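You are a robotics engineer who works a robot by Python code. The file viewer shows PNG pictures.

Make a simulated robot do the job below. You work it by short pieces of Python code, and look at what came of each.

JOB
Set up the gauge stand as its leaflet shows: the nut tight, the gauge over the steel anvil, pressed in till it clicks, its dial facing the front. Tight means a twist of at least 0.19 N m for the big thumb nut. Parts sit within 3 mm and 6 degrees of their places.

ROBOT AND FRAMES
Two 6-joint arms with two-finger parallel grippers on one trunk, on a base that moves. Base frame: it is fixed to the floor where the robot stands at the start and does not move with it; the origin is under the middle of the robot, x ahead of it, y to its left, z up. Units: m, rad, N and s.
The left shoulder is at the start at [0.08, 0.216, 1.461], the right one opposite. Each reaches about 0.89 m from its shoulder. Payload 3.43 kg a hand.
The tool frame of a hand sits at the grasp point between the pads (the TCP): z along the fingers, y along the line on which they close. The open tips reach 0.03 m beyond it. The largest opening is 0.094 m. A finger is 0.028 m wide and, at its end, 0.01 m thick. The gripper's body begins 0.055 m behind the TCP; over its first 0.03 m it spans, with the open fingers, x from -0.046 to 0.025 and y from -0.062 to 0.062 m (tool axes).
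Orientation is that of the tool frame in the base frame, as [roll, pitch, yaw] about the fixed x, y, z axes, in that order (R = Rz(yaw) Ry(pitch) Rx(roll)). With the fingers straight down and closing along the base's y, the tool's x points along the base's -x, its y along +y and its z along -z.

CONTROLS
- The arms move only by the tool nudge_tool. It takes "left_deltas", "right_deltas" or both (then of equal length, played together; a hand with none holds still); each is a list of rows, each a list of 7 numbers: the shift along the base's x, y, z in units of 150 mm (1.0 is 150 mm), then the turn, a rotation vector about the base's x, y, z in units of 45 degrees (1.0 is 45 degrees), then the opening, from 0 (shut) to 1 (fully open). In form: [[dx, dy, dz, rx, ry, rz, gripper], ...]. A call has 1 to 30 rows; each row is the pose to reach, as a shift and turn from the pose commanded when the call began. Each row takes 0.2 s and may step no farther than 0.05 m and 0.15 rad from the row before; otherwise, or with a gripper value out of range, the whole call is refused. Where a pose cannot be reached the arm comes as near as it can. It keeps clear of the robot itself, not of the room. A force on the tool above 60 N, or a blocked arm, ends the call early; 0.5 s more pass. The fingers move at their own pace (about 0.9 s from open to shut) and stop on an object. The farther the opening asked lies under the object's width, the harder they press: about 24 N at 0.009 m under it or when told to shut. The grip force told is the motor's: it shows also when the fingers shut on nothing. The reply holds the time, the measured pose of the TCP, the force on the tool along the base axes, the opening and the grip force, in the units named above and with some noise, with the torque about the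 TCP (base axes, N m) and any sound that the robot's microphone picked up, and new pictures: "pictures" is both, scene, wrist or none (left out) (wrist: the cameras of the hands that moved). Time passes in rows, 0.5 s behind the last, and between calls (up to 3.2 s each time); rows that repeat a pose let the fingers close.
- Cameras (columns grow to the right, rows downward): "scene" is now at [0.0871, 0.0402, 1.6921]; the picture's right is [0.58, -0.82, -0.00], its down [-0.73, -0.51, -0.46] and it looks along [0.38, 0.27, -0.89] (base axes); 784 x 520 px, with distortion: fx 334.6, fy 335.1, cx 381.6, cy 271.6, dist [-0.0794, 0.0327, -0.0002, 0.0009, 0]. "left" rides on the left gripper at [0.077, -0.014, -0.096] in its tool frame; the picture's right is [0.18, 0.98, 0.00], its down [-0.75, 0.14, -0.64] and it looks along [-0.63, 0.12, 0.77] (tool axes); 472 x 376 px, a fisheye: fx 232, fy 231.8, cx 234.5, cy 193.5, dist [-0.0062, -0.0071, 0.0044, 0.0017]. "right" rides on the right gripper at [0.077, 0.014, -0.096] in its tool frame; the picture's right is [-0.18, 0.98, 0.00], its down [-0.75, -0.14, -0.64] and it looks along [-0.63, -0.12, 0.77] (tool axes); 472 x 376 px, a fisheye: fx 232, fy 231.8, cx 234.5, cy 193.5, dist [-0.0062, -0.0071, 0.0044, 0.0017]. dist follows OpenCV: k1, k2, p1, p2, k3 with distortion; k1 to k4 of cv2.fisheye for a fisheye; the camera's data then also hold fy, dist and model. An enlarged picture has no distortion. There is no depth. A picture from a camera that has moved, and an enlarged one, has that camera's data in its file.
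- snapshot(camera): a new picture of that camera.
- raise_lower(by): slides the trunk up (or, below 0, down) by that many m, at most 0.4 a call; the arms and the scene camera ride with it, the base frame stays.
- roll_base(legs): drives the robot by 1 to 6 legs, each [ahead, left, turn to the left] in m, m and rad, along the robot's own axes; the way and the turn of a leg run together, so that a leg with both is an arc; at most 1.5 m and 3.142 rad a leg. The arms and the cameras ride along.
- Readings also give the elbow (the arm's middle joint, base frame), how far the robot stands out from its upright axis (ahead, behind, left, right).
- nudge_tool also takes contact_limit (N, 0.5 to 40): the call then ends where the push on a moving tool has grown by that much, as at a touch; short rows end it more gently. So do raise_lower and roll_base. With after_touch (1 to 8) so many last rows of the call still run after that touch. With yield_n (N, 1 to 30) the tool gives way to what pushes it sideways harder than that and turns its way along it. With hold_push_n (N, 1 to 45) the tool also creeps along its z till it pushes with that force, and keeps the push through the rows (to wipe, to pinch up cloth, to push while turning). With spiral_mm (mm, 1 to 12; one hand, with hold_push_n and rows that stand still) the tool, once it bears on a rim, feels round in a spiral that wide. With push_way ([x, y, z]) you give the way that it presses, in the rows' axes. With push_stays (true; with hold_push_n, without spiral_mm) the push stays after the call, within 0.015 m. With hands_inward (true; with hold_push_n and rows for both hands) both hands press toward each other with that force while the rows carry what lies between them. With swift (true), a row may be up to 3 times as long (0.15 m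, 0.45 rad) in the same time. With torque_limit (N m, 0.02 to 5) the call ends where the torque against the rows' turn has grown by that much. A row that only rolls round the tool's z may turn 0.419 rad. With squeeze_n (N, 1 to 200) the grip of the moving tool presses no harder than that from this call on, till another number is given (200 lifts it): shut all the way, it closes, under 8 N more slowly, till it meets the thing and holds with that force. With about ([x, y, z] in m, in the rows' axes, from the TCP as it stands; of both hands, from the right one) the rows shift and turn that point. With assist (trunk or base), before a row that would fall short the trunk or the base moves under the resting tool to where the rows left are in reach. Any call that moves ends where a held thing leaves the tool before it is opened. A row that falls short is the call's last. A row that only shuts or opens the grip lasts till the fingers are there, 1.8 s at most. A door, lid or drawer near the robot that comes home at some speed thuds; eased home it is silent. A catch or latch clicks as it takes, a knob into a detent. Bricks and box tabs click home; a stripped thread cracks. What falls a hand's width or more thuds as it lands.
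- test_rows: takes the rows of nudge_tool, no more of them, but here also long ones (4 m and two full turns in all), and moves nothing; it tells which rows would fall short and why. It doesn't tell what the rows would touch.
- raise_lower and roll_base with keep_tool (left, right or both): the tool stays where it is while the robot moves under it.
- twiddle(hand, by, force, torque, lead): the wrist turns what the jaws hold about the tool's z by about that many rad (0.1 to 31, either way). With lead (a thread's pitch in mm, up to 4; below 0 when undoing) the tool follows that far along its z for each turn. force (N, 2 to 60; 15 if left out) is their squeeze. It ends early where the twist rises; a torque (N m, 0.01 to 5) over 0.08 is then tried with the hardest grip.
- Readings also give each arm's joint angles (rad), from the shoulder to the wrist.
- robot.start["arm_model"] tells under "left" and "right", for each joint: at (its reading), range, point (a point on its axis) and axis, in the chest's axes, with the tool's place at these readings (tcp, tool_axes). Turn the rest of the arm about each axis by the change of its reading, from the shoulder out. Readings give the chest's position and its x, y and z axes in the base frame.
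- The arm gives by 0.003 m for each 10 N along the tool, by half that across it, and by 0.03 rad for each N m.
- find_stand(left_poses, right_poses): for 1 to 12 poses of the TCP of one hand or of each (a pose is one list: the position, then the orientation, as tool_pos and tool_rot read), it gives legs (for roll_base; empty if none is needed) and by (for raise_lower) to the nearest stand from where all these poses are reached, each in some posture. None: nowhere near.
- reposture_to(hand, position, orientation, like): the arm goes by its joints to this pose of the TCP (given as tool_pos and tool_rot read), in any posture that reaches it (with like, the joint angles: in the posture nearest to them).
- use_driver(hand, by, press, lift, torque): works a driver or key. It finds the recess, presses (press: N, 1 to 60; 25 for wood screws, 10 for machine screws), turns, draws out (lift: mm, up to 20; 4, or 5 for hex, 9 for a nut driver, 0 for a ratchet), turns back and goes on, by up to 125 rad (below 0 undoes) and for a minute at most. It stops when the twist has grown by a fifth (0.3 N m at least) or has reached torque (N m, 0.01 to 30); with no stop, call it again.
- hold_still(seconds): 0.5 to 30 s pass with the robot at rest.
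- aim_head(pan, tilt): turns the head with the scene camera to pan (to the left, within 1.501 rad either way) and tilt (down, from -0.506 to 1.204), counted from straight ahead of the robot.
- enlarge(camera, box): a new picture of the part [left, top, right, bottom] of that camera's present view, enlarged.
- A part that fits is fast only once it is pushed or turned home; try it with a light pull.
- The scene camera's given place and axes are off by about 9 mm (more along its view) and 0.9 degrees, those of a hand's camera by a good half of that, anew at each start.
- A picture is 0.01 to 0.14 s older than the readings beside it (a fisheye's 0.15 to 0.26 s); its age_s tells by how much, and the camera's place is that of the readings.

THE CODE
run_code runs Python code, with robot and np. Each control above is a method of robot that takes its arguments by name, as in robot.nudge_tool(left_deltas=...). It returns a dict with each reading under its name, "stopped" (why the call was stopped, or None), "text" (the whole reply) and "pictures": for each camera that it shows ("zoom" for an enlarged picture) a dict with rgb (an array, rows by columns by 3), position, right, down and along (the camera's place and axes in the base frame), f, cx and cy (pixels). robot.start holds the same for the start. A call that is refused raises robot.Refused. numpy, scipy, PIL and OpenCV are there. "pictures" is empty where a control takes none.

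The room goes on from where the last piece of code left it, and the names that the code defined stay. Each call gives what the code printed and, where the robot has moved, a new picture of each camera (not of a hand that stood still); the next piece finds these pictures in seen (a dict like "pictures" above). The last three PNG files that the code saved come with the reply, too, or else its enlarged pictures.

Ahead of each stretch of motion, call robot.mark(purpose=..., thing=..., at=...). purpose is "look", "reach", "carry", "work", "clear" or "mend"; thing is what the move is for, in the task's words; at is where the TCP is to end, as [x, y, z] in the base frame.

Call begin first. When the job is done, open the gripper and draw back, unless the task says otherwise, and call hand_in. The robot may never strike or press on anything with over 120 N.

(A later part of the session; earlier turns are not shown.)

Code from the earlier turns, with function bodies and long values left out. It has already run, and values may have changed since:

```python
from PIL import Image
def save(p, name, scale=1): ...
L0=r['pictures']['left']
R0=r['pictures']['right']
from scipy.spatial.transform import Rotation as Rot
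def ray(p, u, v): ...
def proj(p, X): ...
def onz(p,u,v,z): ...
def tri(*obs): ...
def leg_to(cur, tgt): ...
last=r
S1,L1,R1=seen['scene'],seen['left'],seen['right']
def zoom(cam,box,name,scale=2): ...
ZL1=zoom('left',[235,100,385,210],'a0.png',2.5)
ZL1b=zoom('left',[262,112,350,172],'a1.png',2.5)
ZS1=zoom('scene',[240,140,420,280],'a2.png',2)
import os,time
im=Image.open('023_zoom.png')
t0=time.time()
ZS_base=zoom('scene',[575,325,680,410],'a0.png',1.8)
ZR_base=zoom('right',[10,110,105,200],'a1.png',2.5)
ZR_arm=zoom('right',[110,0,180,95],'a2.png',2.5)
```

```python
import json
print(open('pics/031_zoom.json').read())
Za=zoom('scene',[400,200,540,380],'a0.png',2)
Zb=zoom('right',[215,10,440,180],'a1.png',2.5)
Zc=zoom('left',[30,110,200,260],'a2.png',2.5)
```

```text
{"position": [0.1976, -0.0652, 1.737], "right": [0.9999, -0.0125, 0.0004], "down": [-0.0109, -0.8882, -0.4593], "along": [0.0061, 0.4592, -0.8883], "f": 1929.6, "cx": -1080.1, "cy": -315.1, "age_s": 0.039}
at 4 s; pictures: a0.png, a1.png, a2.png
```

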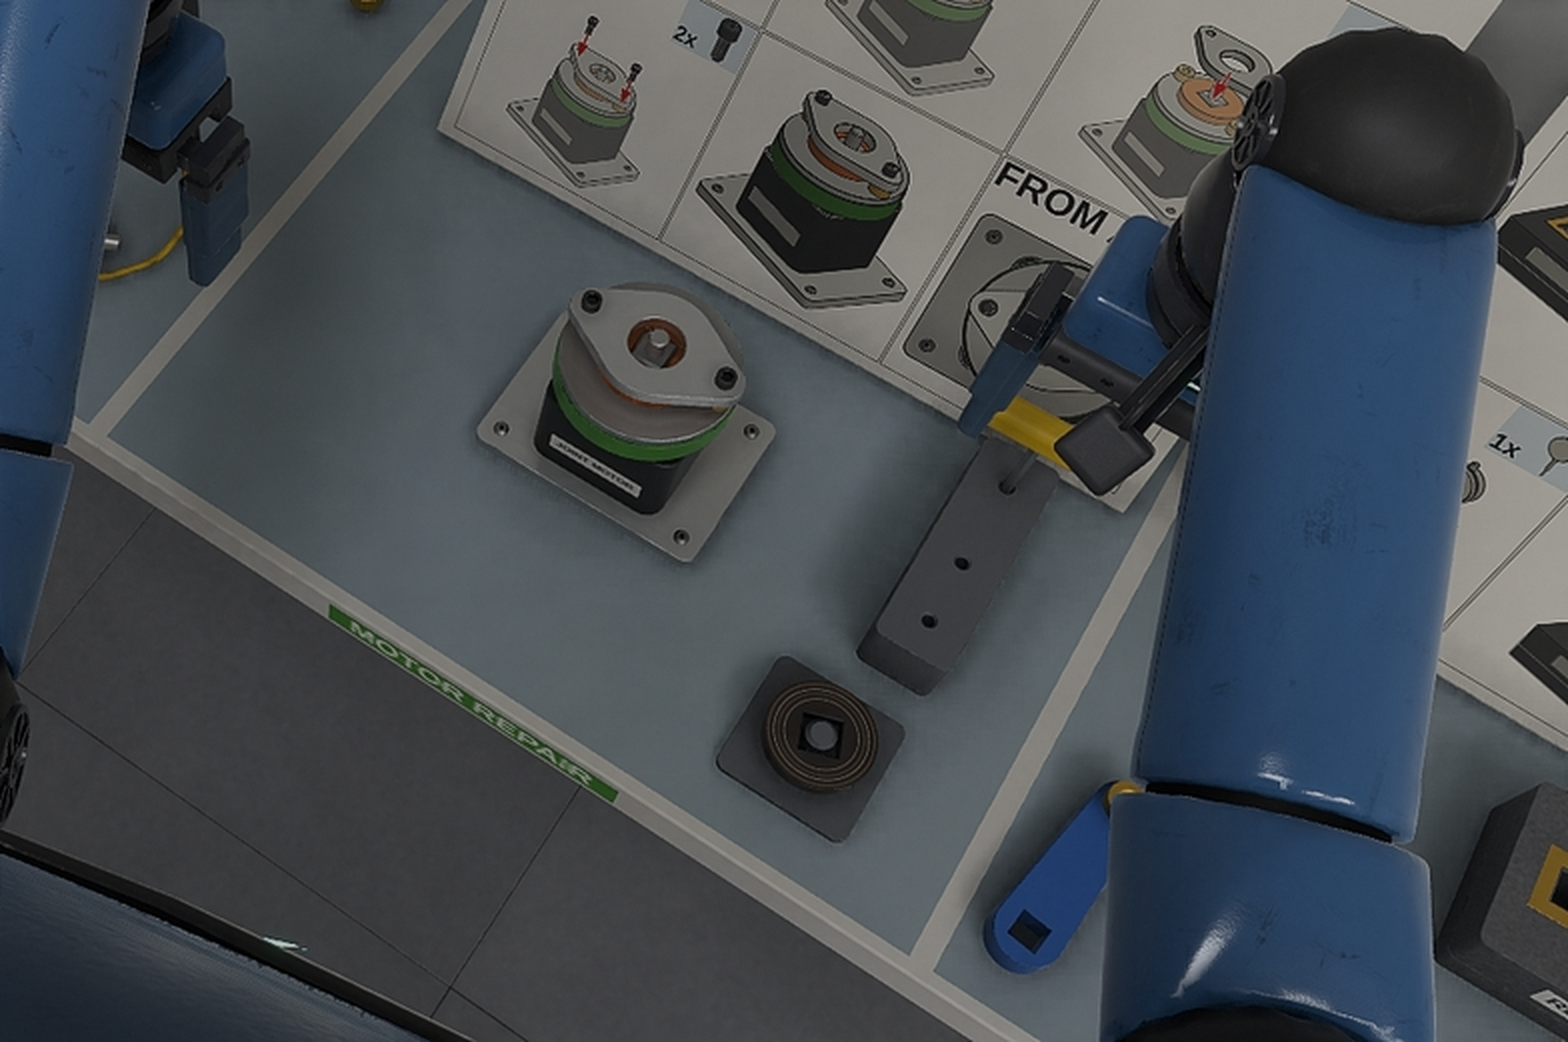

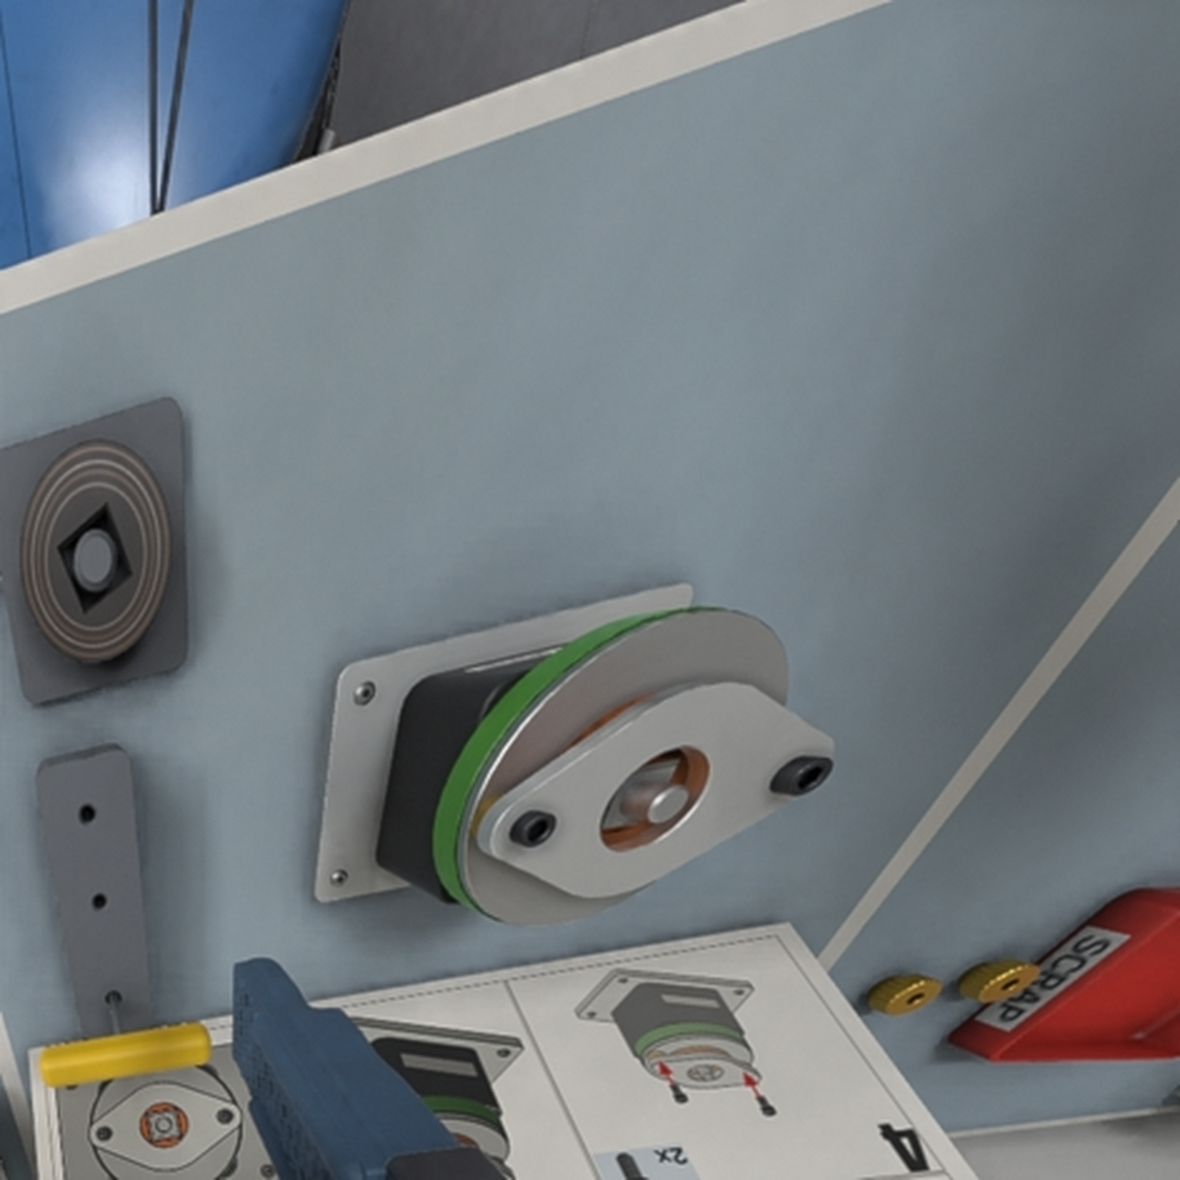

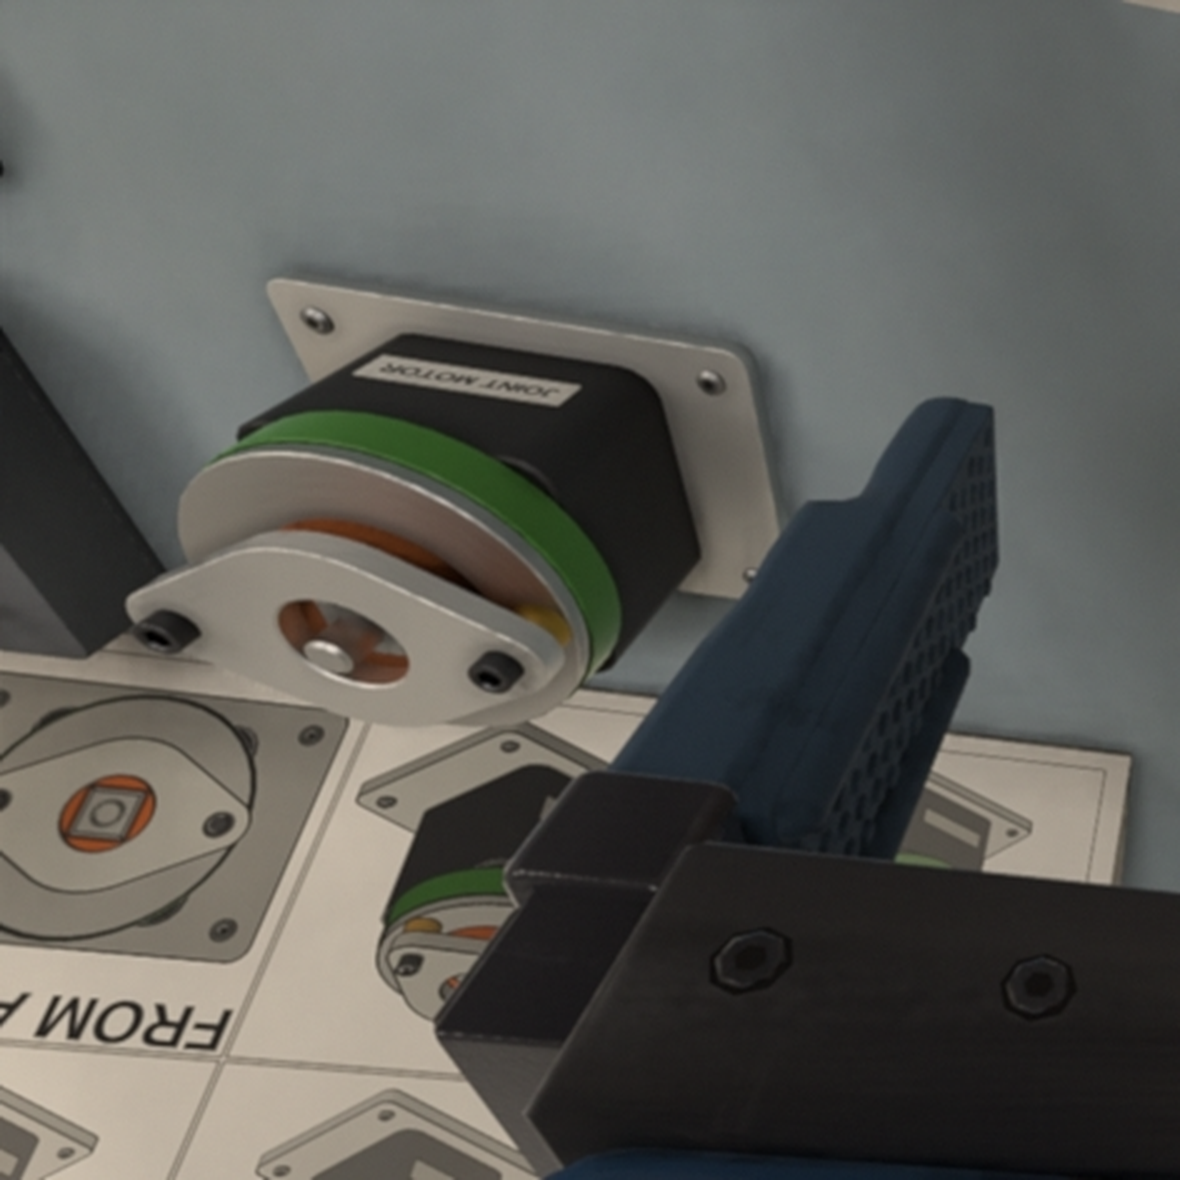

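```python
Zd=zoom('left',[100,125,370,295],'a0.png',3)
Ze=zoom('right',[90,115,380,290],'a1.png',3)
Zf=zoom('left',[345,125,450,250],'a2.png',2.5)
```

```text
at 4 s; pictures: a0.png, a1.png, a2.png
```

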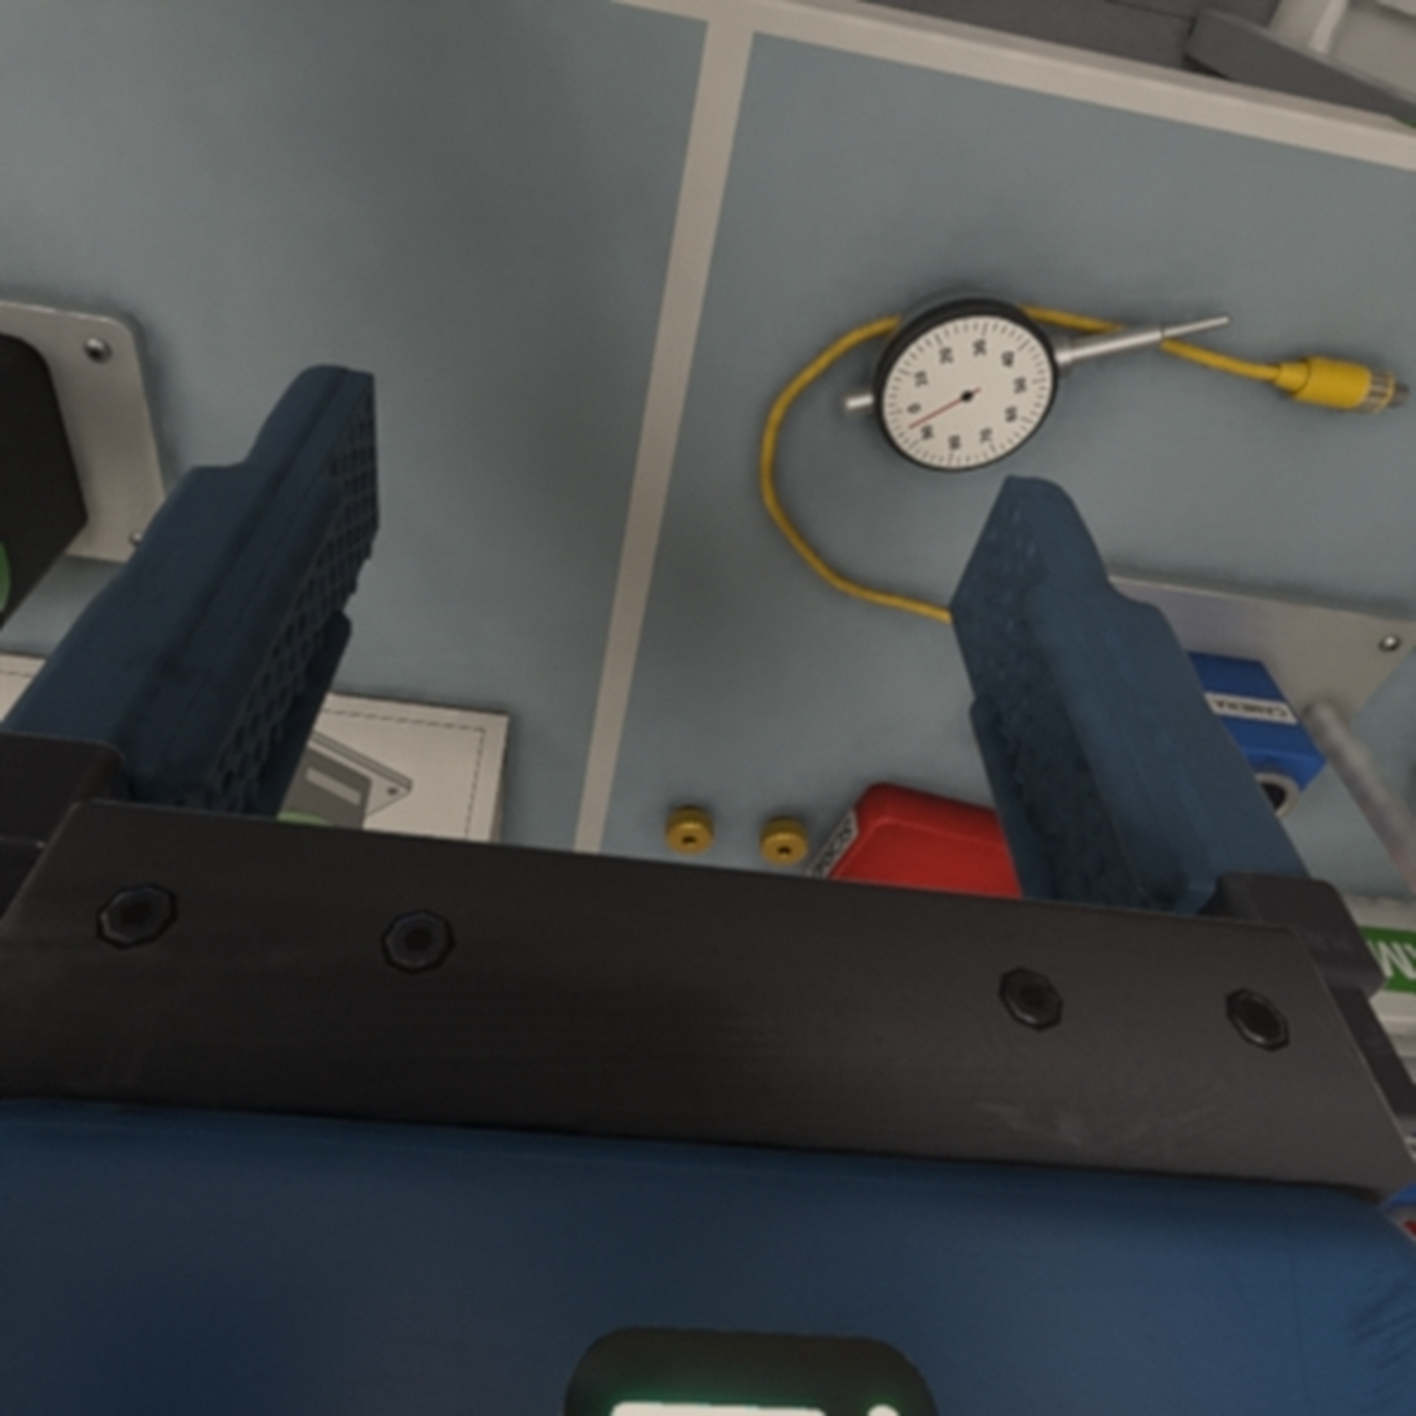

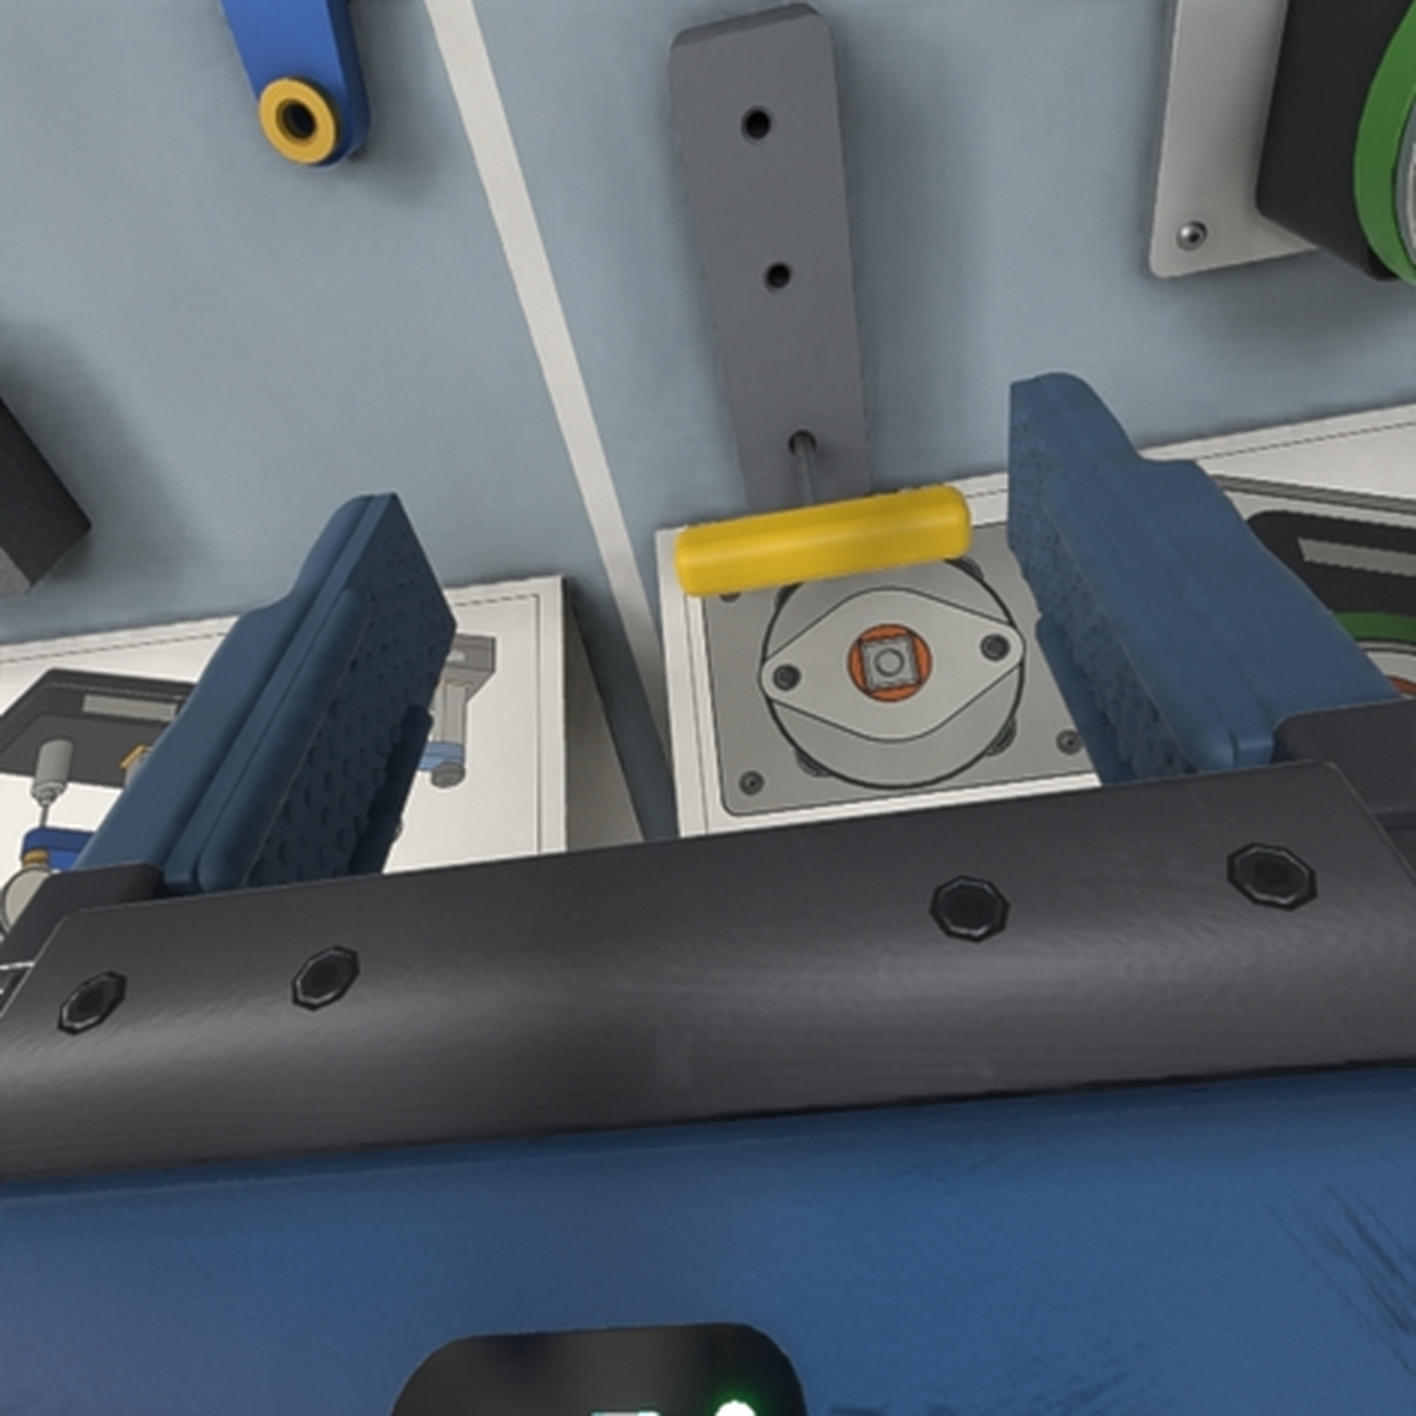

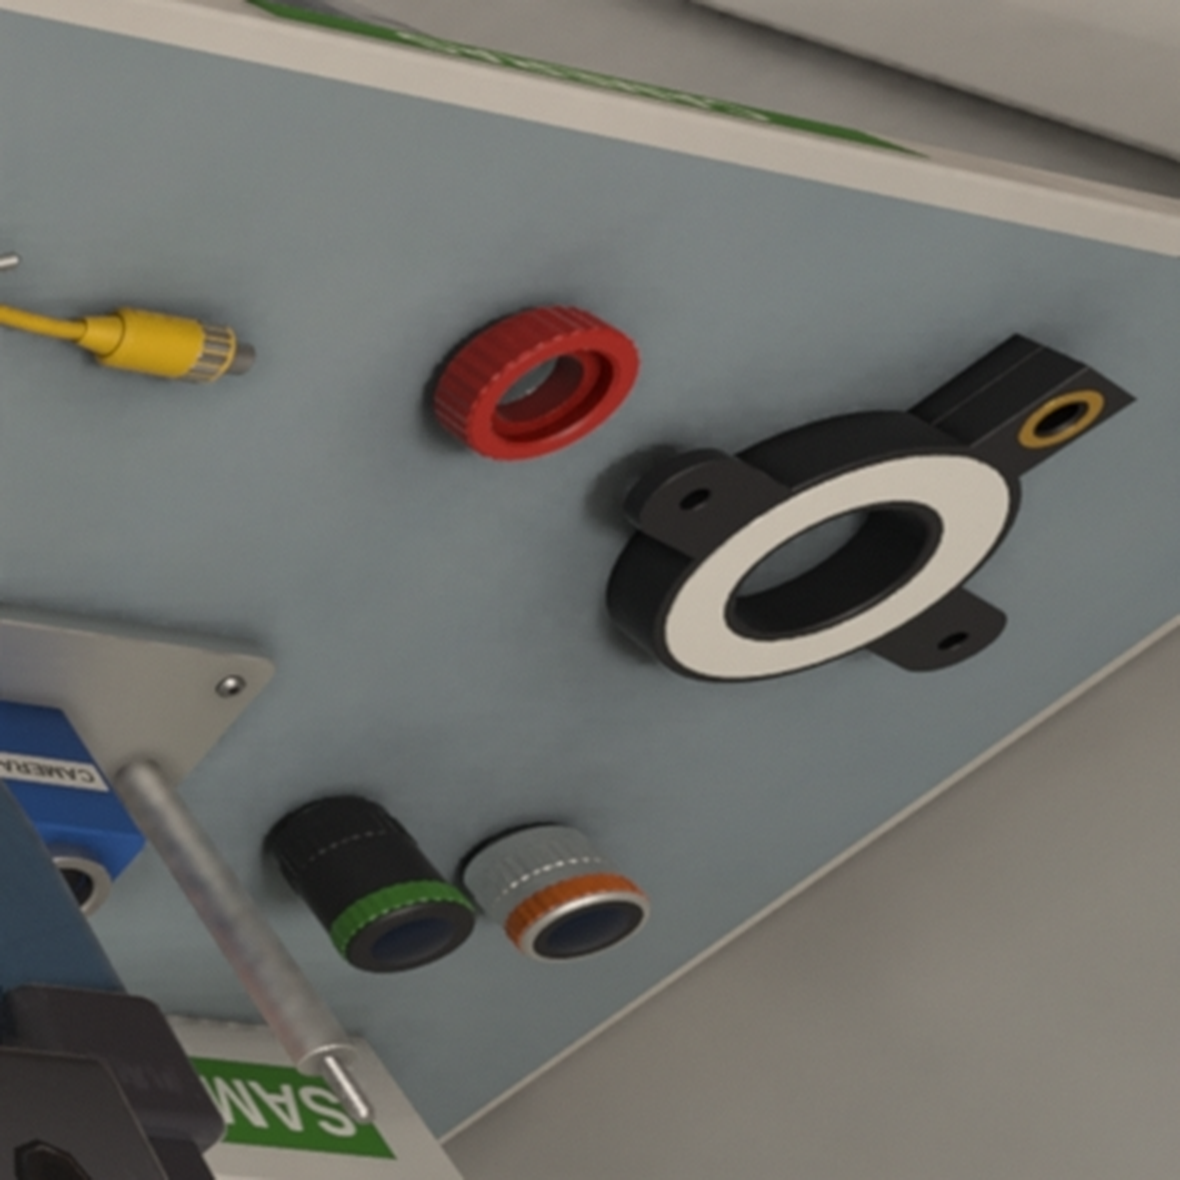

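```python
from scipy.optimize import least_squares
def load(n,kind='zoom'):
    p=json.load(open(f'pics/{n:03d}_{kind}.json')); p={k:(np.array(v) if isinstance(v,list) else v) for k,v in p.items()}
    p['rgb']=np.array(Image.open(f'pics/{n:03d}_{kind}.png').convert('RGB')); return p
def camR(p):
    M=np.stack([p['right'],p['down'],p['along']],1); U,_,Vt=np.linalg.svd(M); return U@Vt
def toolR(rd,h): return Rot.from_euler('xyz',rd[h+'_tool_rot']).as_matrix()
mount={}
for h,prs in dict(left=[(L0,robot.start),(L1,last)],right=[(R0,robot.start),(R1,last)]).items():
    ts=[];Rs=[]
    for p,rd in prs:
        Rt=toolR(rd,h); ts.append(Rt.T@(p['position']-np.array(rd[h+'_tool_pos']))); Rs.append(Rt.T@camR(p))
    print(h,ts,[Rot.from_matrix(R).as_rotvec() for R in Rs])
    mount[h]=(Rot.from_matrix(Rs).mean().as_matrix(),np.mean(ts,0))
OBS=[]; STOPS={}
def add(p,cam,stop,sc,sig=1.5,**pts):
    key=(cam,stop)
    if key not in STOPS: STOPS[key]=(camR(p),np.array(p['position'],float))
    for n,(U,V) in pts.items():
        o,d=ray(p,(U+.5)/sc-.5,(V+.5)/sc-.5); dc=np.linalg.solve(np.stack([p['right'],p['down'],p['along']],1),d); dc/=np.linalg.norm(dc)
        OBS.append((key,n,dc,max(sig/(sc*p['f']),0.0004)))
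add(Za,'scene',1,2,mFR=(681,538),mFL=(502,429),mBR=(752,431),mTR=(728,377),mTL=(591,298),shaft=(658,338),h1=(929,620),h2=(962,563),lMBL=(438,131),lMBLi=(455,127),matMFL=(108,436),matMFR=(909,954),matGFL=(934,970),aFL=(1008,932),aFR=(1034,953),aBR=(1051,930),aBL=(1024,909))
add(Zb,'right',1,2.5,mFR=(365,691),mBR=(339,877),mTR=(536,828),mTL=(811,774),shaft=(668,804),h1=(87,813),h2=(99,901),lMBL=(790,923),lMBLi=(780,936),nut1=(915,998),nut2=(1013,983),pic=(164,1125))
add(Zc,'left',1,2.5,mFR=(315,322),mFL=(709,383),mTR=(157,636),mTL=(491,677),shaft=(327,655),lMBL=(1132,755),lMBLi=(1105,769),pic=(107,812))
add(Zd,'left',1,3,mFL=(96,350),lMBL=(509,716),lMBLi=(484,728),matMFL=(708,22),matCFR=(755,32),nut1=(689,840),nut2=(785,851),camscrew=(1389,643))
add(Ze,'right',1,3,mBR=(1193,234),h1=(757,123),h2=(777,275),lGBL=(562,576),bush=(297,121),pic=(890,662))
add(Zf,'left',1,2.5,camscrew=(231,686),rh1=(695,499),rh2=(953,641),rbr=(1061,419),post=(364,1116))
add(ZL1,'left',1,2.5,matCFR=(70,46),camscrew=(1000,943),gcap=(203,590))
add(ZS1,'scene',1,2,matMFL=(960,1009),matCFR=(937,992),nut1=(1292,432),nut2=(1213,389),camscrew=(653,424),rh1=(413,463),rh2=(281,317),rbr=(248,445),post=(672,191),gcap=(977,761))
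add(ZS_base,'scene',1,1.8,yFL=(354,331),yFR=(493,412),yBR=(535,297),yBL=(398,220),anvil=(914,470),nut=(1104,732),lGBR=(1371,614))
add(ZR_base,'right',1,2.5,yFL=(814,624),yFR=(686,649),yBR=(801,773),yBL=(920,751),anvil=(333,866),lGBR=(474,975))
add(ZR_arm,'right',1,2.5,aFR=(465,238),aFL=(576,227),aBL=(618,387),aBR=(514,397),bush=(727,996))
add(load(8),'scene',0,1.5,yFL=(332,485),yFR=(466,446),yBR=(394,333),yBL=(263,371),anvil=(748,187),nut=(965,267),lGBR=(982,25))
add(load(6),'scene',0,1.5,lGBL=(152,758))
add(load(15),'scene',0,1.5,mFR=(741,482),mTR=(687,359),h1=(914,384),h2=(894,337),lMBL=(318,404),matMFR=(1094,564),matGFL=(1112,557),lGBL=(971,204),bush=(1095,370),pic=(805,175))
add(load(11),'right',0,2,h1=(912,494),matMFR=(280,542),matGFL=(248,587),lGBL=(697,856),aFR=(252,727),aFL=(290,688),aBL=(310,713),aBR=(273,751),bush=(399,845))
add(load(12),'left',0,2,matGFL=(470,20),aFR=(506,152),aFL=(523,131),aBL=(568,158),aBR=(552,179),bush=(743,298),anvil=(619,686))
add(load(20),'left',0,2,lMBL=(368,757),lMBLi=(349,798),nut1=(878,650))
add(L0,'left',0,3,sig=2.5,mFR=(549,229),mFL=(783,15),mTR=(637,365),mTL=(897,150),shaft=(761,259))
HOBS=[]
def addh(p,cam,sc,lst):
    for n,sg,(U,V) in lst:
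        o,d=ray(p,(U+.5)/sc-.5,(V+.5)/sc-.5); HOBS.append((cam,n,sg,camR(p).T@d,2.5/(sc*p['f'])))
addh(Zd,'left',3,[('tn',-1,(373,375)),('tn',1,(1008,478)),('tf',-1,(379,525)),('tf',1,(951,607)),('s2',-1,(137,914)),('s1',-1,(418,940)),('s1',1,(1031,998)),('s2',1,(1257,1019))])
addh(Ze,'right',3,[('tn',-1,(394,493)),('tn',1,(1011,383)),('tf',-1,(456,627)),('tf',1,(1008,541)),('s2',-1,(92,1002)),('s1',-1,(325,977)),('s1',1,(969,908)),('s2',1,(1271,876))])
CAMS=['scene','left','right']
def BA(verbose=True,usehand=True):
    global CAL,LM,STOPC,HP
    cnt={}
    for k,n,d,s in OBS: cnt.setdefault(n,set()).add(k)
    names=[n for n in cnt if len(cnt[n])>1]; keys=list(STOPS); obs=[o for o in OBS if o[1] in names]
    X0=[]
    for n in names:
        A=np.zeros((3,3));b=np.zeros(3)
        for k,m,d,s in obs:
            if m==n: w=STOPS[k][0]@d; M=np.eye(3)-np.outer(w,w);A+=M;b+=M@STOPS[k][1]
        X0.append(np.linalg.solve(A,b))
    ki=np.array([keys.index(o[0]) for o in obs]); ni=np.array([names.index(o[1]) for o in obs]); D=np.array([o[2] for o in obs]); S=np.array([o[3] for o in obs])
    mats=[i for i,n in enumerate(names) if n.startswith('mat')]
    def unpack(x): return x[:18].reshape(3,6),x[18:24],x[24:24+6*len(keys)].reshape(-1,6),x[24+6*len(keys):].reshape(-1,3)
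    def res(x):
        c,hp,st,X=unpack(x); Rs=[];ps=[]
        for j,k in enumerate(keys):
            R,p=STOPS[k]; e=c[CAMS.index(k[0])]+st[j]
            Rs.append(R@Rot.from_rotvec(e[3:]).as_matrix()); ps.append(p+R@e[:3])
        Rs=np.array(Rs);ps=np.array(ps)
        v=np.einsum('nij,ni->nj',Rs[ki],X[ni]-ps[ki]); v/=np.linalg.norm(v,axis=1)[:,None]
        out=[((v-D)/S[:,None]).ravel()]
        for cam,n,sg,d,s in HOBS:
            P={'tn':[hp[0],sg*.047,hp[1]],'tf':[-hp[0],sg*.047,hp[1]],'s1':[hp[2],sg*hp[4],hp[3]],'s2':[hp[2],sg*hp[5],hp[3]]}[n]
            R,p=mount[cam]; e=c[CAMS.index(cam)]
            v=(R@Rot.from_rotvec(e[3:]).as_matrix()).T@(np.array(P)-p-R@e[:3]); out.append((v/np.linalg.norm(v)-d)/s*(1 if usehand else 1e-3))
        out+= [c[0]/np.array([.005,.005,.008,.01,.01,.01]),(c[1:]/np.array([.003,.003,.004,.006,.006,.006])).ravel(),(st/np.array([.0004]*3+[.0008]*3)).ravel(),(hp-np.array([.012,.03,.025,-.062,.025,.045]))/np.array([.005,.003,.002,.01,.02,.02]),(X[mats,2]-X[mats,2].mean())/.0003]
        return np.concatenate(out)
    x0=np.concatenate([np.zeros(18),[.012,.03,.025,-.062,.025,.045],np.zeros(6*len(keys)),np.ravel(X0)])
    sol=least_squares(res,x0,loss='soft_l1',f_scale=1.5,x_scale=1e-3)
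    c,hp,st,X=unpack(sol.x); sd=unpack(np.sqrt(np.diag(np.linalg.inv(sol.jac.T@sol.jac))))
    CAL=dict(zip(CAMS,c)); LM=dict(zip(names,X)); STOPC=dict(zip(keys,st)); HP=hp
    rr=np.linalg.norm(res(sol.x)[:3*(len(obs)+len(HOBS))].reshape(-1,3),axis=1)
    print('rms',np.sqrt((rr**2).mean()),'bad',[(obs[i][0],obs[i][1],round(rr[i],1)) for i in range(len(obs)) if rr[i]>2.5],'hand',rr[len(obs):].round(1))
    for i,cn in enumerate(CAMS): print(cn,c[i],'+-',sd[0][i])
    print('hp',hp)
    if verbose:
        for i,n in enumerate(names): print(n,X[i],sd[3][i])
BA(verbose=False,usehand=False); BA()
```

```text
left [array([ 0.0761, -0.0135, -0.0967]), array([ 0.0756, -0.0128, -0.097 ])] [array([-0.5815, -0.4817,  1.325 ]), array([-0.5799, -0.4808,  1.3265])]
right [array([ 0.0748,  0.0151, -0.0956]), array([ 0.0756,  0.0121, -0.0954])] [array([-0.5031, -0.6077,  1.6773]), array([-0.5051, -0.6078,  1.6741])]
rms 2.062852191376016 bad [(('right', 0), 'lGBL', np.float64(24.0))] hand [0. 0. 0. 0. 0. 0. 0. 0. 0. 0. 0. 0. 0. 0. 0. 0.]
scene [ 0.003   0.0042 -0.0066  0.0068 -0.004   0.0013] +- [0.0028 0.0023 0.0047 0.0019 0.0033 0.0037]
left [ 0.0005 -0.006  -0.0073 -0.0023  0.0012  0.0056] +- [0.002  0.0022 0.003  0.0023 0.0032 0.0034]
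right [ 0.0022  0.001   0.0011  0.0059 -0.0067  0.0025] +- [0.0015 0.0022 0.0031 0.0036 0.0033 0.0033]
hp [ 0.012   0.03    0.025  -0.062   0.0249  0.0448]
rms 2.0667843026122927 bad [(('right', 1), 'lGBL', np.float64(2.5)), (('right', 0), 'lGBL', np.float64(24.0))] hand [0.3 0.9 0.8 0.4 0.2 0.2 0.3 0.1 0.5 0.6 0.3 0.6 0.3 0.2 0.1 0.3]
scene [ 0.002   0.0037 -0.0087  0.0068 -0.0026  0.0024] +- [0.0025 0.002  0.0023 0.0019 0.0026 0.0014]
left [ 0.0014 -0.0055 -0.0057 -0.0023 -0.0003  0.0063] +- [0.0002 0.0014 0.0017 0.002  0.0016 0.0013]
right [ 0.0013  0.0014  0.0019  0.0043 -0.008   0.0036] +- [0.0003 0.0014 0.0017 0.0026 0.0019 0.0012]
hp [ 0.0132  0.03    0.0235 -0.062   0.0212  0.0386]
mFR [0.411  0.3192 0.8558] [0.0007 0.0006 0.0024]
mFL [0.3236 0.3828 0.8559] [0.0007 0.0006 0.0024]
mBR [0.4546 0.3785 0.8565] [0.0007 0.0014 0.0032]
mTR [0.4192 0.3593 0.952 ] [0.0006 0.0005 0.0022]
mTL [0.3588 0.4033 0.9522] [0.0006 0.0006 0.0022]
shaft [0.3891 0.3812 0.9517] [0.0006 0.0005 0.0022]
h1 [0.5193 0.2615 0.8825] [0.0006 0.0006 0.0025]
h2 [0.5411 0.2913 0.8823] [0.0009 0.0009 0.0033]
lMBL [0.3006 0.5794 0.8508] [0.0007 0.0011 0.0024]
lMBLi [0.3099 0.5761 0.8575] [0.0008 0.0011 0.0024]
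matMFL [0.1156 0.3864 0.8464] [0.0006 0.0007 0.0023]
matMFR [0.4947 0.1107 0.8465] [0.0008 0.0007 0.0023]
matGFL [0.5048 0.1033 0.8465] [0.0007 0.0007 0.0023]
aFL [0.5358 0.1173 0.8625] [0.0006 0.0006 0.0023]
aFR [0.5465 0.1071 0.8626] [0.0006 0.0006 0.0023]
aBR [0.5569 0.1176 0.862 ] [0.0006 0.0006 0.0023]
aBL [0.5461 0.1277 0.8618] [0.0006 0.0006 0.0023]
nut1 [0.2637 0.677  0.861 ] [0.0008 0.0016 0.0025]
nut2 [0.2271 0.7032 0.8616] [0.0009 0.0021 0.0028]
pic [0.598  0.4016 0.9076] [0.001  0.001  0.0024]
matCFR [0.1054 0.3939 0.8465] [0.0006 0.0007 0.0023]
camscrew [-0.0352  0.6924  0.8551] [0.0018 0.0042 0.0043]
lGBL [0.6592 0.308  0.8829] [0.0033 0.0017 0.005 ]
bush [0.6016 0.1753 0.8695] [0.0007 0.0006 0.0024]
rh1 [-0.1424  0.6649  0.8622] [0.0022 0.0032 0.0037]
rh2 [-0.2175  0.755   0.8618] [0.0025 0.0035 0.0036]
rbr [-0.2206  0.6769  0.8618] [0.0025 0.0029 0.0034]
post [-0.0069  0.7199  0.9729] [0.0012 0.0027 0.0027]
gcap [0.1207 0.5004 0.8567] [0.0007 0.0027 0.0051]
yFL [0.763  0.1207 0.8853] [0.0014 0.0007 0.0025]
yFR [0.79   0.1008 0.8855] [0.0015 0.0008 0.0025]
yBR [0.8097 0.1284 0.8857] [0.0016 0.0008 0.0026]
yBL [0.7827 0.148  0.8855] [0.0015 0.0007 0.0026]
anvil [0.8499 0.0773 0.9314] [0.0015 0.0009 0.0024]
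nut [0.9277 0.0289 0.8608] [0.0041 0.0011 0.0048]
lGBR [1.0125 0.0561 0.8507] [0.0027 0.0011 0.0029]
at 4 s; pictures: none, as the robot has not moved
```

```python
OBS=[o for o in OBS if not(o[0]==('right',0) and o[1]=='lGBL')]
for i in range(3):
    r=robot.snapshot(camera='left'); print([k for k in r],r['pictures']['left']['position'],r.get('left_tool_pos'))
mount['left']=(mount['left'][0],np.array([0.0767,-0.0138,-0.096])); mount['right']=(mount['right'][0],np.array([0.0767,0.0138,-0.096]))
print(mount)
BA(verbose=False)
def cal(p,cam,stop=None):
    e=CAL[cam]+STOPC.get((cam,stop),0); R=camR(p); R2=R@Rot.from_rotvec(e[3:]).as_matrix()
    q=dict(p); q['position']=np.array(p['position'])+R@e[:3]; q['right'],q['down'],q['along']=R2.T; return q
zt=LM['matMFL'][2]; print(zt)
e=LM['matGFL']-LM['matCFR']; th=np.arctan2(e[1],e[0])+np.pi/2; print(np.degrees(th))
TR=Rot.from_euler('z',th).as_matrix()   # bench frame: X into the bench, Y to the left
toT=lambda P:np.asarray(P)@TR; frT=lambda P:np.asarray(P)@TR.T
for n in LM: print(n,toT(LM[n]))
g=cal(ZL1b,'left',1)
def pz(p,sc,U,V,z): return onz(p,(U+.5)/sc-.5,(V+.5)/sc-.5,z)
for n,(U,V) in dict(cap=(56,686),collar=(655,556),stemend=(893,505),tip=(1076,463)).items(): print(n,toT(pz(g,2.5,U,V,zt+.010)))
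for h in (.018,.022):
  for n,(U,V) in dict(c=(380,666),m0=(175,712),m50=(592,622),e1=(330,866),e2=(623,610)).items(): print(h,n,toT(pz(g,2.5,U,V,zt+h)))
```

```text
['stopped', 'text', 'taken', 'pictures'] [0.1011 0.35   1.1419] None
['stopped', 'text', 'taken', 'pictures'] [0.1011 0.35   1.1419] None
['stopped', 'text', 'taken', 'pictures'] [0.1011 0.35   1.1419] None
{'left': (array([[ 0.1839, -0.7536, -0.631 ],
       [ 0.9829,  0.1405,  0.1186],
       [-0.0007, -0.6421,  0.7666]]), array([ 0.0767, -0.0138, -0.096 ])), 'right': (array([[-0.1833, -0.7549, -0.6298],
       [ 0.9831, -0.1404, -0.1178],
       [ 0.0006, -0.6407,  0.7678]]), array([ 0.0767,  0.0138, -0.096 ]))}
rms 0.5190084535210454 bad [] hand [0.2 0.8 0.9 0.6 0.3 0.3 0.1 0.2 0.7 0.7 0.3 0.5 0.1 0.1 0.1 0.3]
scene [ 0.0028  0.0033 -0.0107  0.0069 -0.0034  0.0023] +- [0.0025 0.002  0.0024 0.0019 0.0025 0.0014]
left [ 0.0018 -0.0043 -0.0056 -0.0014  0.0005  0.0066] +- [0.0002 0.0014 0.0017 0.002  0.0016 0.0013]
right [ 0.0013  0.0021  0.0032  0.0047 -0.0076  0.0033] +- [0.0003 0.0014 0.0017 0.0027 0.0019 0.0012]
hp [ 0.0132  0.0303  0.0237 -0.0618  0.0212  0.0386]
0.8455622560429393
53.980773566011855
mFR [ 0.501  -0.1448  0.8549]
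mFL [ 0.5011 -0.0363  0.8552]
mBR [ 0.575  -0.1451  0.8553]
mTR [ 0.5384 -0.1279  0.9514]
mTL [ 0.5385 -0.0529  0.9517]
shaft [ 0.5385 -0.0906  0.9512]
h1 [ 0.5183 -0.2667  0.8814]
h2 [ 0.5553 -0.2668  0.8812]
lMBL [0.647  0.0984 0.8501]
lMBLi [0.6499 0.0889 0.8567]
matMFL [0.3813 0.1346 0.8456]
matMFR [ 0.3812 -0.3357  0.8456]
matGFL [ 0.3812 -0.3483  0.8456]
aFL [ 0.411  -0.3651  0.8616]
aFR [ 0.409  -0.3799  0.8617]
aBR [ 0.4236 -0.3821  0.8611]
aBL [ 0.4254 -0.3674  0.8609]
nut1 [0.7044 0.186  0.8604]
nut2 [0.7042 0.2312 0.8607]
pic [ 0.6783 -0.2479  0.9067]
matCFR [0.3812 0.1473 0.8456]
camscrew [0.54   0.4369 0.8552]
lGBL [ 0.6568 -0.3625  0.8549]
bush [ 0.4968 -0.3843  0.8685]
rh1 [0.4546 0.5076 0.8625]
rh2 [0.4834 0.6217 0.862 ]
rbr [0.4182 0.5781 0.8621]
post [0.5792 0.4303 0.9731]
gcap [0.477  0.1979 0.8555]
yFL [ 0.5478 -0.5475  0.8843]
yFR [ 0.5475 -0.5812  0.8845]
yBR [ 0.5815 -0.5808  0.8847]
yBL [ 0.5816 -0.5474  0.8845]
anvil [ 0.5639 -0.6436  0.9306]
nut [ 0.5705 -0.7352  0.8596]
lGBR [ 0.6425 -0.7878  0.8496]
cap [0.4772 0.1974 0.8556]
collar [0.448  0.2626 0.8556]
stemend [0.4371 0.2874 0.8556]
tip [0.4285 0.3059 0.8556]
0.018 c [0.4639 0.2325 0.8636]
0.018 m0 [0.4741 0.2103 0.8636]
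0.018 m50 [0.454  0.255  0.8636]
0.018 e1 [0.4913 0.2359 0.8636]
0.018 e2 [0.4519 0.2579 0.8636]
0.022 c [0.462  0.2309 0.8676]
0.022 m0 [0.4721 0.2091 0.8676]
0.022 m50 [0.4523 0.2531 0.8676]
0.022 e1 [0.4891 0.2343 0.8676]
0.022 e2 [0.4503 0.256  0.8676]
at 4 s; pictures: none, as the robot has not moved
```

```python
AM=robot.start['arm_model']
def fk(h,q):
    m=AM[h]; R=np.eye(3); t=np.zeros(3); pts=[]
    for i in range(7):
        p=np.array(m['point'][i]); a=np.array(m['axis'][i]); pts.append(R@p+t)
        if np.linalg.norm(a)<.5: continue
        Ri=Rot.from_rotvec(a/np.linalg.norm(a)*(q[i]-m['at'][i])).as_matrix()
        t=t+R@(p-Ri@p); R=R@Ri
    return R@np.array(m['tcp'])+t, R@np.array(m['tool_axes']).T, np.array(pts)
IDX=[0,1,3,4,5,6]
def ik(h,P,R,chest,q0):
    # P,R in bench frame; chest = (position in bench frame, rotation in bench frame)
    Pc=chest[1].T@(np.array(P)-chest[0]); Rc=chest[1].T@R; rg=np.array(AM[h]['range'])[IDX]
    def f(x):
        q=np.zeros(7); q[IDX]=x; p,r,_=fk(h,q); return np.concatenate([p-Pc,0.2*Rot.from_matrix(r@Rc.T).as_rotvec()])
    s=least_squares(f,np.clip(np.array(q0)[IDX],rg[:,0]+1e-4,rg[:,1]-1e-4),bounds=(rg[:,0],rg[:,1]))
    q=np.zeros(7); q[IDX]=s.x; pts=fk(h,q)[2]@chest[1].T+chest[0]
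    return q,np.linalg.norm(s.fun),pts
def chest_of(rd): return toT(rd['chest position']), TR.T@np.array(rd['chest axes']).T
def Rz(d): return Rot.from_euler('z',d,degrees=True).as_matrix()
def Ry(d): return Rot.from_euler('y',d,degrees=True).as_matrix()
def Rx(d): return Rot.from_euler('x',d,degrees=True).as_matrix()
DOWN=np.diag([-1.,1,-1])
def ori(yaw,tilt): return Rz(yaw)@Ry(-tilt)@DOWN   # tilt>0: fingers point along heading 'yaw', camera underneath; tilt<0: fingers point against it, camera on top
ch=chest_of(last); print(ch)
qL=np.array(last['left_joint angles']); qR=np.array(last['right_joint angles'])
print(toT(last['left_tool_pos']),toT(last['right_tool_pos']))
def show(n,h,P,R,ch,q0):
    q,e,pts=ik(h,P,R,ch,q0); print(n,q.round(2),'err %.4f'%e,'elbow',pts[3].round(3),'wrist',pts[5].round(3)); return q
for tilt in (30,40,45):
    show(f'gpick{tilt}','left',[.466,.222,.88],ori(114.2-180,-tilt),ch,qL)
for Y in (-.56,-.62):
  for X in (-.02,-.08):
    c2=(np.array([X,Y,1.505]),np.eye(3)); print('stand',X,Y)
    for tilt in (30,45): show(f' gins{tilt}','left',[.55,-.644,1.09],ori(0,90-tilt),c2,qL); show(f' gins{tilt}','left',[.55,-.644,1.03],ori(0,90-tilt),c2,qL)
    show(' colpick','right',[.42,-.59,.88],ori(-90,-45),c2,qR)
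    show(' colins','right',[.55,-.564,.95],ori(0,45),c2,qR)
    show(' armpick','right',[.45,-.378,.875],ori(-8,0),c2,qR)
    show(' armplace','right',[.564,-.60,1.03],ori(-90,0),c2,qR)
    show(' nut','right',[.57,-.735,.875],ori(0,0),c2,qR)
    show(' nutplace','right',[.564,-.564,1.04],ori(0,0),c2,qR)
```

```text
(array([-0.0222, -0.2386,  1.5056]), array([[ 1.    , -0.001 ,  0.    ],
       [ 0.001 ,  1.    ,  0.0005],
       [ 0.    , -0.0005,  1.    ]]))
[0.4181 0.1369 1.0449] [ 0.5475 -0.2833  1.0455]
gpick30 [ 0.32  0.43  0.    0.82 -0.54 -1.34 -1.32] err 0.0000 elbow [0.233 0.036 1.192] wrist [0.508 0.128 1.058]
gpick40 [ 0.26  0.51  0.    0.62 -0.71 -1.33 -1.16] err 0.0000 elbow [0.259 0.031 1.207] wrist [0.52  0.102 1.037]
gpick45 [ 0.24  0.59  0.    0.42 -0.81 -1.3  -1.04] err 0.0000 elbow [0.283 0.031 1.225] wrist [0.525 0.09  1.025]
stand -0.02 -0.56
 gins30 [-0.76  0.22  0.    1.57 -0.76 -1.05  0.9 ] err 0.0000 elbow [ 0.143 -0.424  1.16 ] wrist [ 0.372 -0.644  1.193]
 gins30 [-0.76  0.22  0.    1.38 -0.86 -0.92  1.06] err 0.0000 elbow [ 0.142 -0.424  1.159] wrist [ 0.372 -0.644  1.133]
 gins45 [-0.71  0.3   0.    1.59 -0.5  -1.28  0.71] err 0.0000 elbow [ 0.168 -0.439  1.171] wrist [ 0.405 -0.644  1.235]
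 gins45 [-0.71  0.29  0.    1.42 -0.54 -1.12  0.8 ] err 0.0000 elbow [ 0.164 -0.435  1.168] wrist [ 0.405 -0.644  1.175]
 colpick [-0.11  0.08  0.    1.21  0.82 -1.3   1.45] err 0.0000 elbow [ 0.127 -0.768  1.147] wrist [ 0.42  -0.735  1.025]
 colins [-0.55  0.15  0.    1.36 -0.51 -0.87  0.75] err 0.0000 elbow [ 0.137 -0.728  1.152] wrist [ 0.405 -0.564  1.095]
 armpick [-0.79  0.81  0.    0.22  0.   -0.99  0.93] err 0.0133 elbow [ 0.261 -0.57   1.282] wrist [ 0.438 -0.39   1.086]
 armplace [-0.34  0.53  0.    1.23  0.   -1.76  1.91] err 0.0000 elbow [ 0.263 -0.705  1.211] wrist [ 0.564 -0.6    1.235]
 nut [-0.08  0.56  0.    0.68 -0.   -1.24  0.08] err 0.0000 elbow [ 0.282 -0.758  1.217] wrist [ 0.57  -0.735  1.08 ]
 nutplace [-0.4   0.57  0.    1.19  0.   -1.76  0.4 ] err 0.0000 elbow [ 0.27  -0.687  1.221] wrist [ 0.564 -0.564  1.245]
stand -0.08 -0.56
 gins30 [-0.68  0.35  0.    1.38 -0.73 -0.95  0.87] err 0.0000 elbow [ 0.124 -0.444  1.177] wrist [ 0.372 -0.644  1.193]
 gins30 [-0.68  0.36  0.    1.18 -0.85 -0.81  1.04] err 0.0000 elbow [ 0.126 -0.446  1.179] wrist [ 0.372 -0.644  1.133]
 gins45 [-0.64  0.44  0.    1.38 -0.47 -1.18  0.67] err 0.0000 elbow [ 0.15  -0.456  1.193] wrist [ 0.405 -0.644  1.235]
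 gins45 [-0.64  0.43  0.    1.21 -0.51 -1.02  0.77] err 0.0000 elbow [ 0.148 -0.454  1.191] wrist [ 0.405 -0.644  1.175]
 colpick [-0.1   0.28  0.    0.94  0.83 -1.26  1.39] err 0.0000 elbow [ 0.135 -0.763  1.167] wrist [ 0.42  -0.735  1.025]
 colins [-0.48  0.31  0.    1.13 -0.48 -0.78  0.71] err 0.0000 elbow [ 0.13  -0.708  1.172] wrist [ 0.405 -0.564  1.095]
 armpick [-0.72  0.83  0.    0.22  0.   -0.93  0.86] err 0.0408 elbow [ 0.219 -0.582  1.288] wrist [ 0.412 -0.412  1.098]
 armplace [-0.3   0.74  0.    0.85  0.   -1.6   1.87] err 0.0000 elbow [ 0.26  -0.695  1.264] wrist [ 0.564 -0.6    1.235]
 nut [-0.07  0.82  0.    0.22  0.   -0.97  0.07] err 0.0223 elbow [ 0.289 -0.755  1.284] wrist [ 0.542 -0.737  1.09 ]
 nutplace [-0.36  0.8   0.    0.79  0.   -1.58  0.36] err 0.0000 elbow [ 0.266 -0.676  1.278] wrist [ 0.564 -0.564  1.245]
stand -0.02 -0.62
 gins30 [-0.65  0.11  0.    1.71 -0.68 -1.    0.78] err 0.0000 elbow [ 0.121 -0.451  1.149] wrist [ 0.372 -0.644  1.193]
 gins30 [-0.65  0.1   0.    1.53 -0.77 -0.86  0.93] err 0.0000 elbow [ 0.119 -0.45   1.149] wrist [ 0.372 -0.644  1.133]
 gins45 [-0.61  0.2   0.    1.73 -0.44 -1.27  0.59] err 0.0000 elbow [ 0.15  -0.467  1.158] wrist [ 0.405 -0.644  1.235]
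 gins45 [-0.61  0.18  0.    1.57 -0.47 -1.11  0.68] err 0.0000 elbow [ 0.143 -0.462  1.155] wrist [ 0.405 -0.644  1.175]
 colpick [-0.27  0.12  0.    1.17  0.83 -1.18  1.55] err 0.0000 elbow [ 0.137 -0.814  1.15 ] wrist [ 0.42  -0.735  1.025]
 colins [-0.67  0.26  0.    1.21 -0.59 -0.9   0.91] err 0.0000 elbow [ 0.16  -0.757  1.164] wrist [ 0.405 -0.564  1.095]
 armpick [-0.86  0.83  0.    0.22  0.   -0.93  1.  ] err 0.0413 elbow [ 0.25  -0.613  1.288] wrist [ 0.416 -0.417  1.098]
 armplace [-0.44  0.61  0.    1.1   0.   -1.71  2.01] err 0.0000 elbow [ 0.274 -0.735  1.229] wrist [ 0.564 -0.6    1.235]
 nut [-0.19  0.61  0.    0.6   0.   -1.2   0.19] err 0.0000 elbow [ 0.292 -0.79   1.229] wrist [ 0.57  -0.735  1.08 ]
 nutplace [-0.49  0.67  0.    1.03  0.   -1.69  0.49] err 0.0000 elbow [ 0.283 -0.716  1.243] wrist [ 0.564 -0.564  1.245]
stand -0.08 -0.62
 gins30 [-0.57  0.25  0.    1.53 -0.63 -0.92  0.73] err 0.0000 elbow [ 0.105 -0.472  1.163] wrist [ 0.372 -0.644  1.193]
 gins30 [-0.57  0.25  0.    1.34 -0.74 -0.77  0.89] err 0.0000 elbow [ 0.105 -0.472  1.163] wrist [ 0.372 -0.644  1.133]
 gins45 [-0.53  0.34  0.    1.53 -0.4  -1.19  0.55] err 0.0000 elbow [ 0.134 -0.484  1.176] wrist [ 0.405 -0.644  1.235]
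 gins45 [-0.53  0.33  0.    1.36 -0.43 -1.02  0.63] err 0.0000 elbow [ 0.13  -0.481  1.174] wrist [ 0.405 -0.644  1.175]
 colpick [-0.24  0.32  0.    0.89  0.85 -1.15  1.46] err 0.0000 elbow [ 0.144 -0.801  1.173] wrist [ 0.42  -0.735  1.025]
 colins [-0.59  0.42  0.    0.96 -0.59 -0.78  0.89] err 0.0000 elbow [ 0.152 -0.734  1.19 ] wrist [ 0.405 -0.564  1.095]
 armpick [-0.79  0.85  0.    0.22  0.   -0.87  0.93] err 0.0679 elbow [ 0.208 -0.624  1.294] wrist [ 0.39  -0.439  1.108]
 armplace [-0.4   0.85  0.    0.64  0.   -1.5   1.97] err 0.0000 elbow [ 0.274 -0.721  1.295] wrist [ 0.564 -0.6    1.235]
 nut [-0.17  0.82  0.    0.22  0.   -0.96  0.17] err 0.0270 elbow [ 0.286 -0.785  1.285] wrist [ 0.537 -0.741  1.092]
 nutplace [-0.45  0.95  0.    0.48  0.   -1.43  0.45] err 0.0000 elbow [ 0.285 -0.698  1.326] wrist [ 0.564 -0.564  1.245]
at 4 s; pictures: none, as the robot has not moved
```

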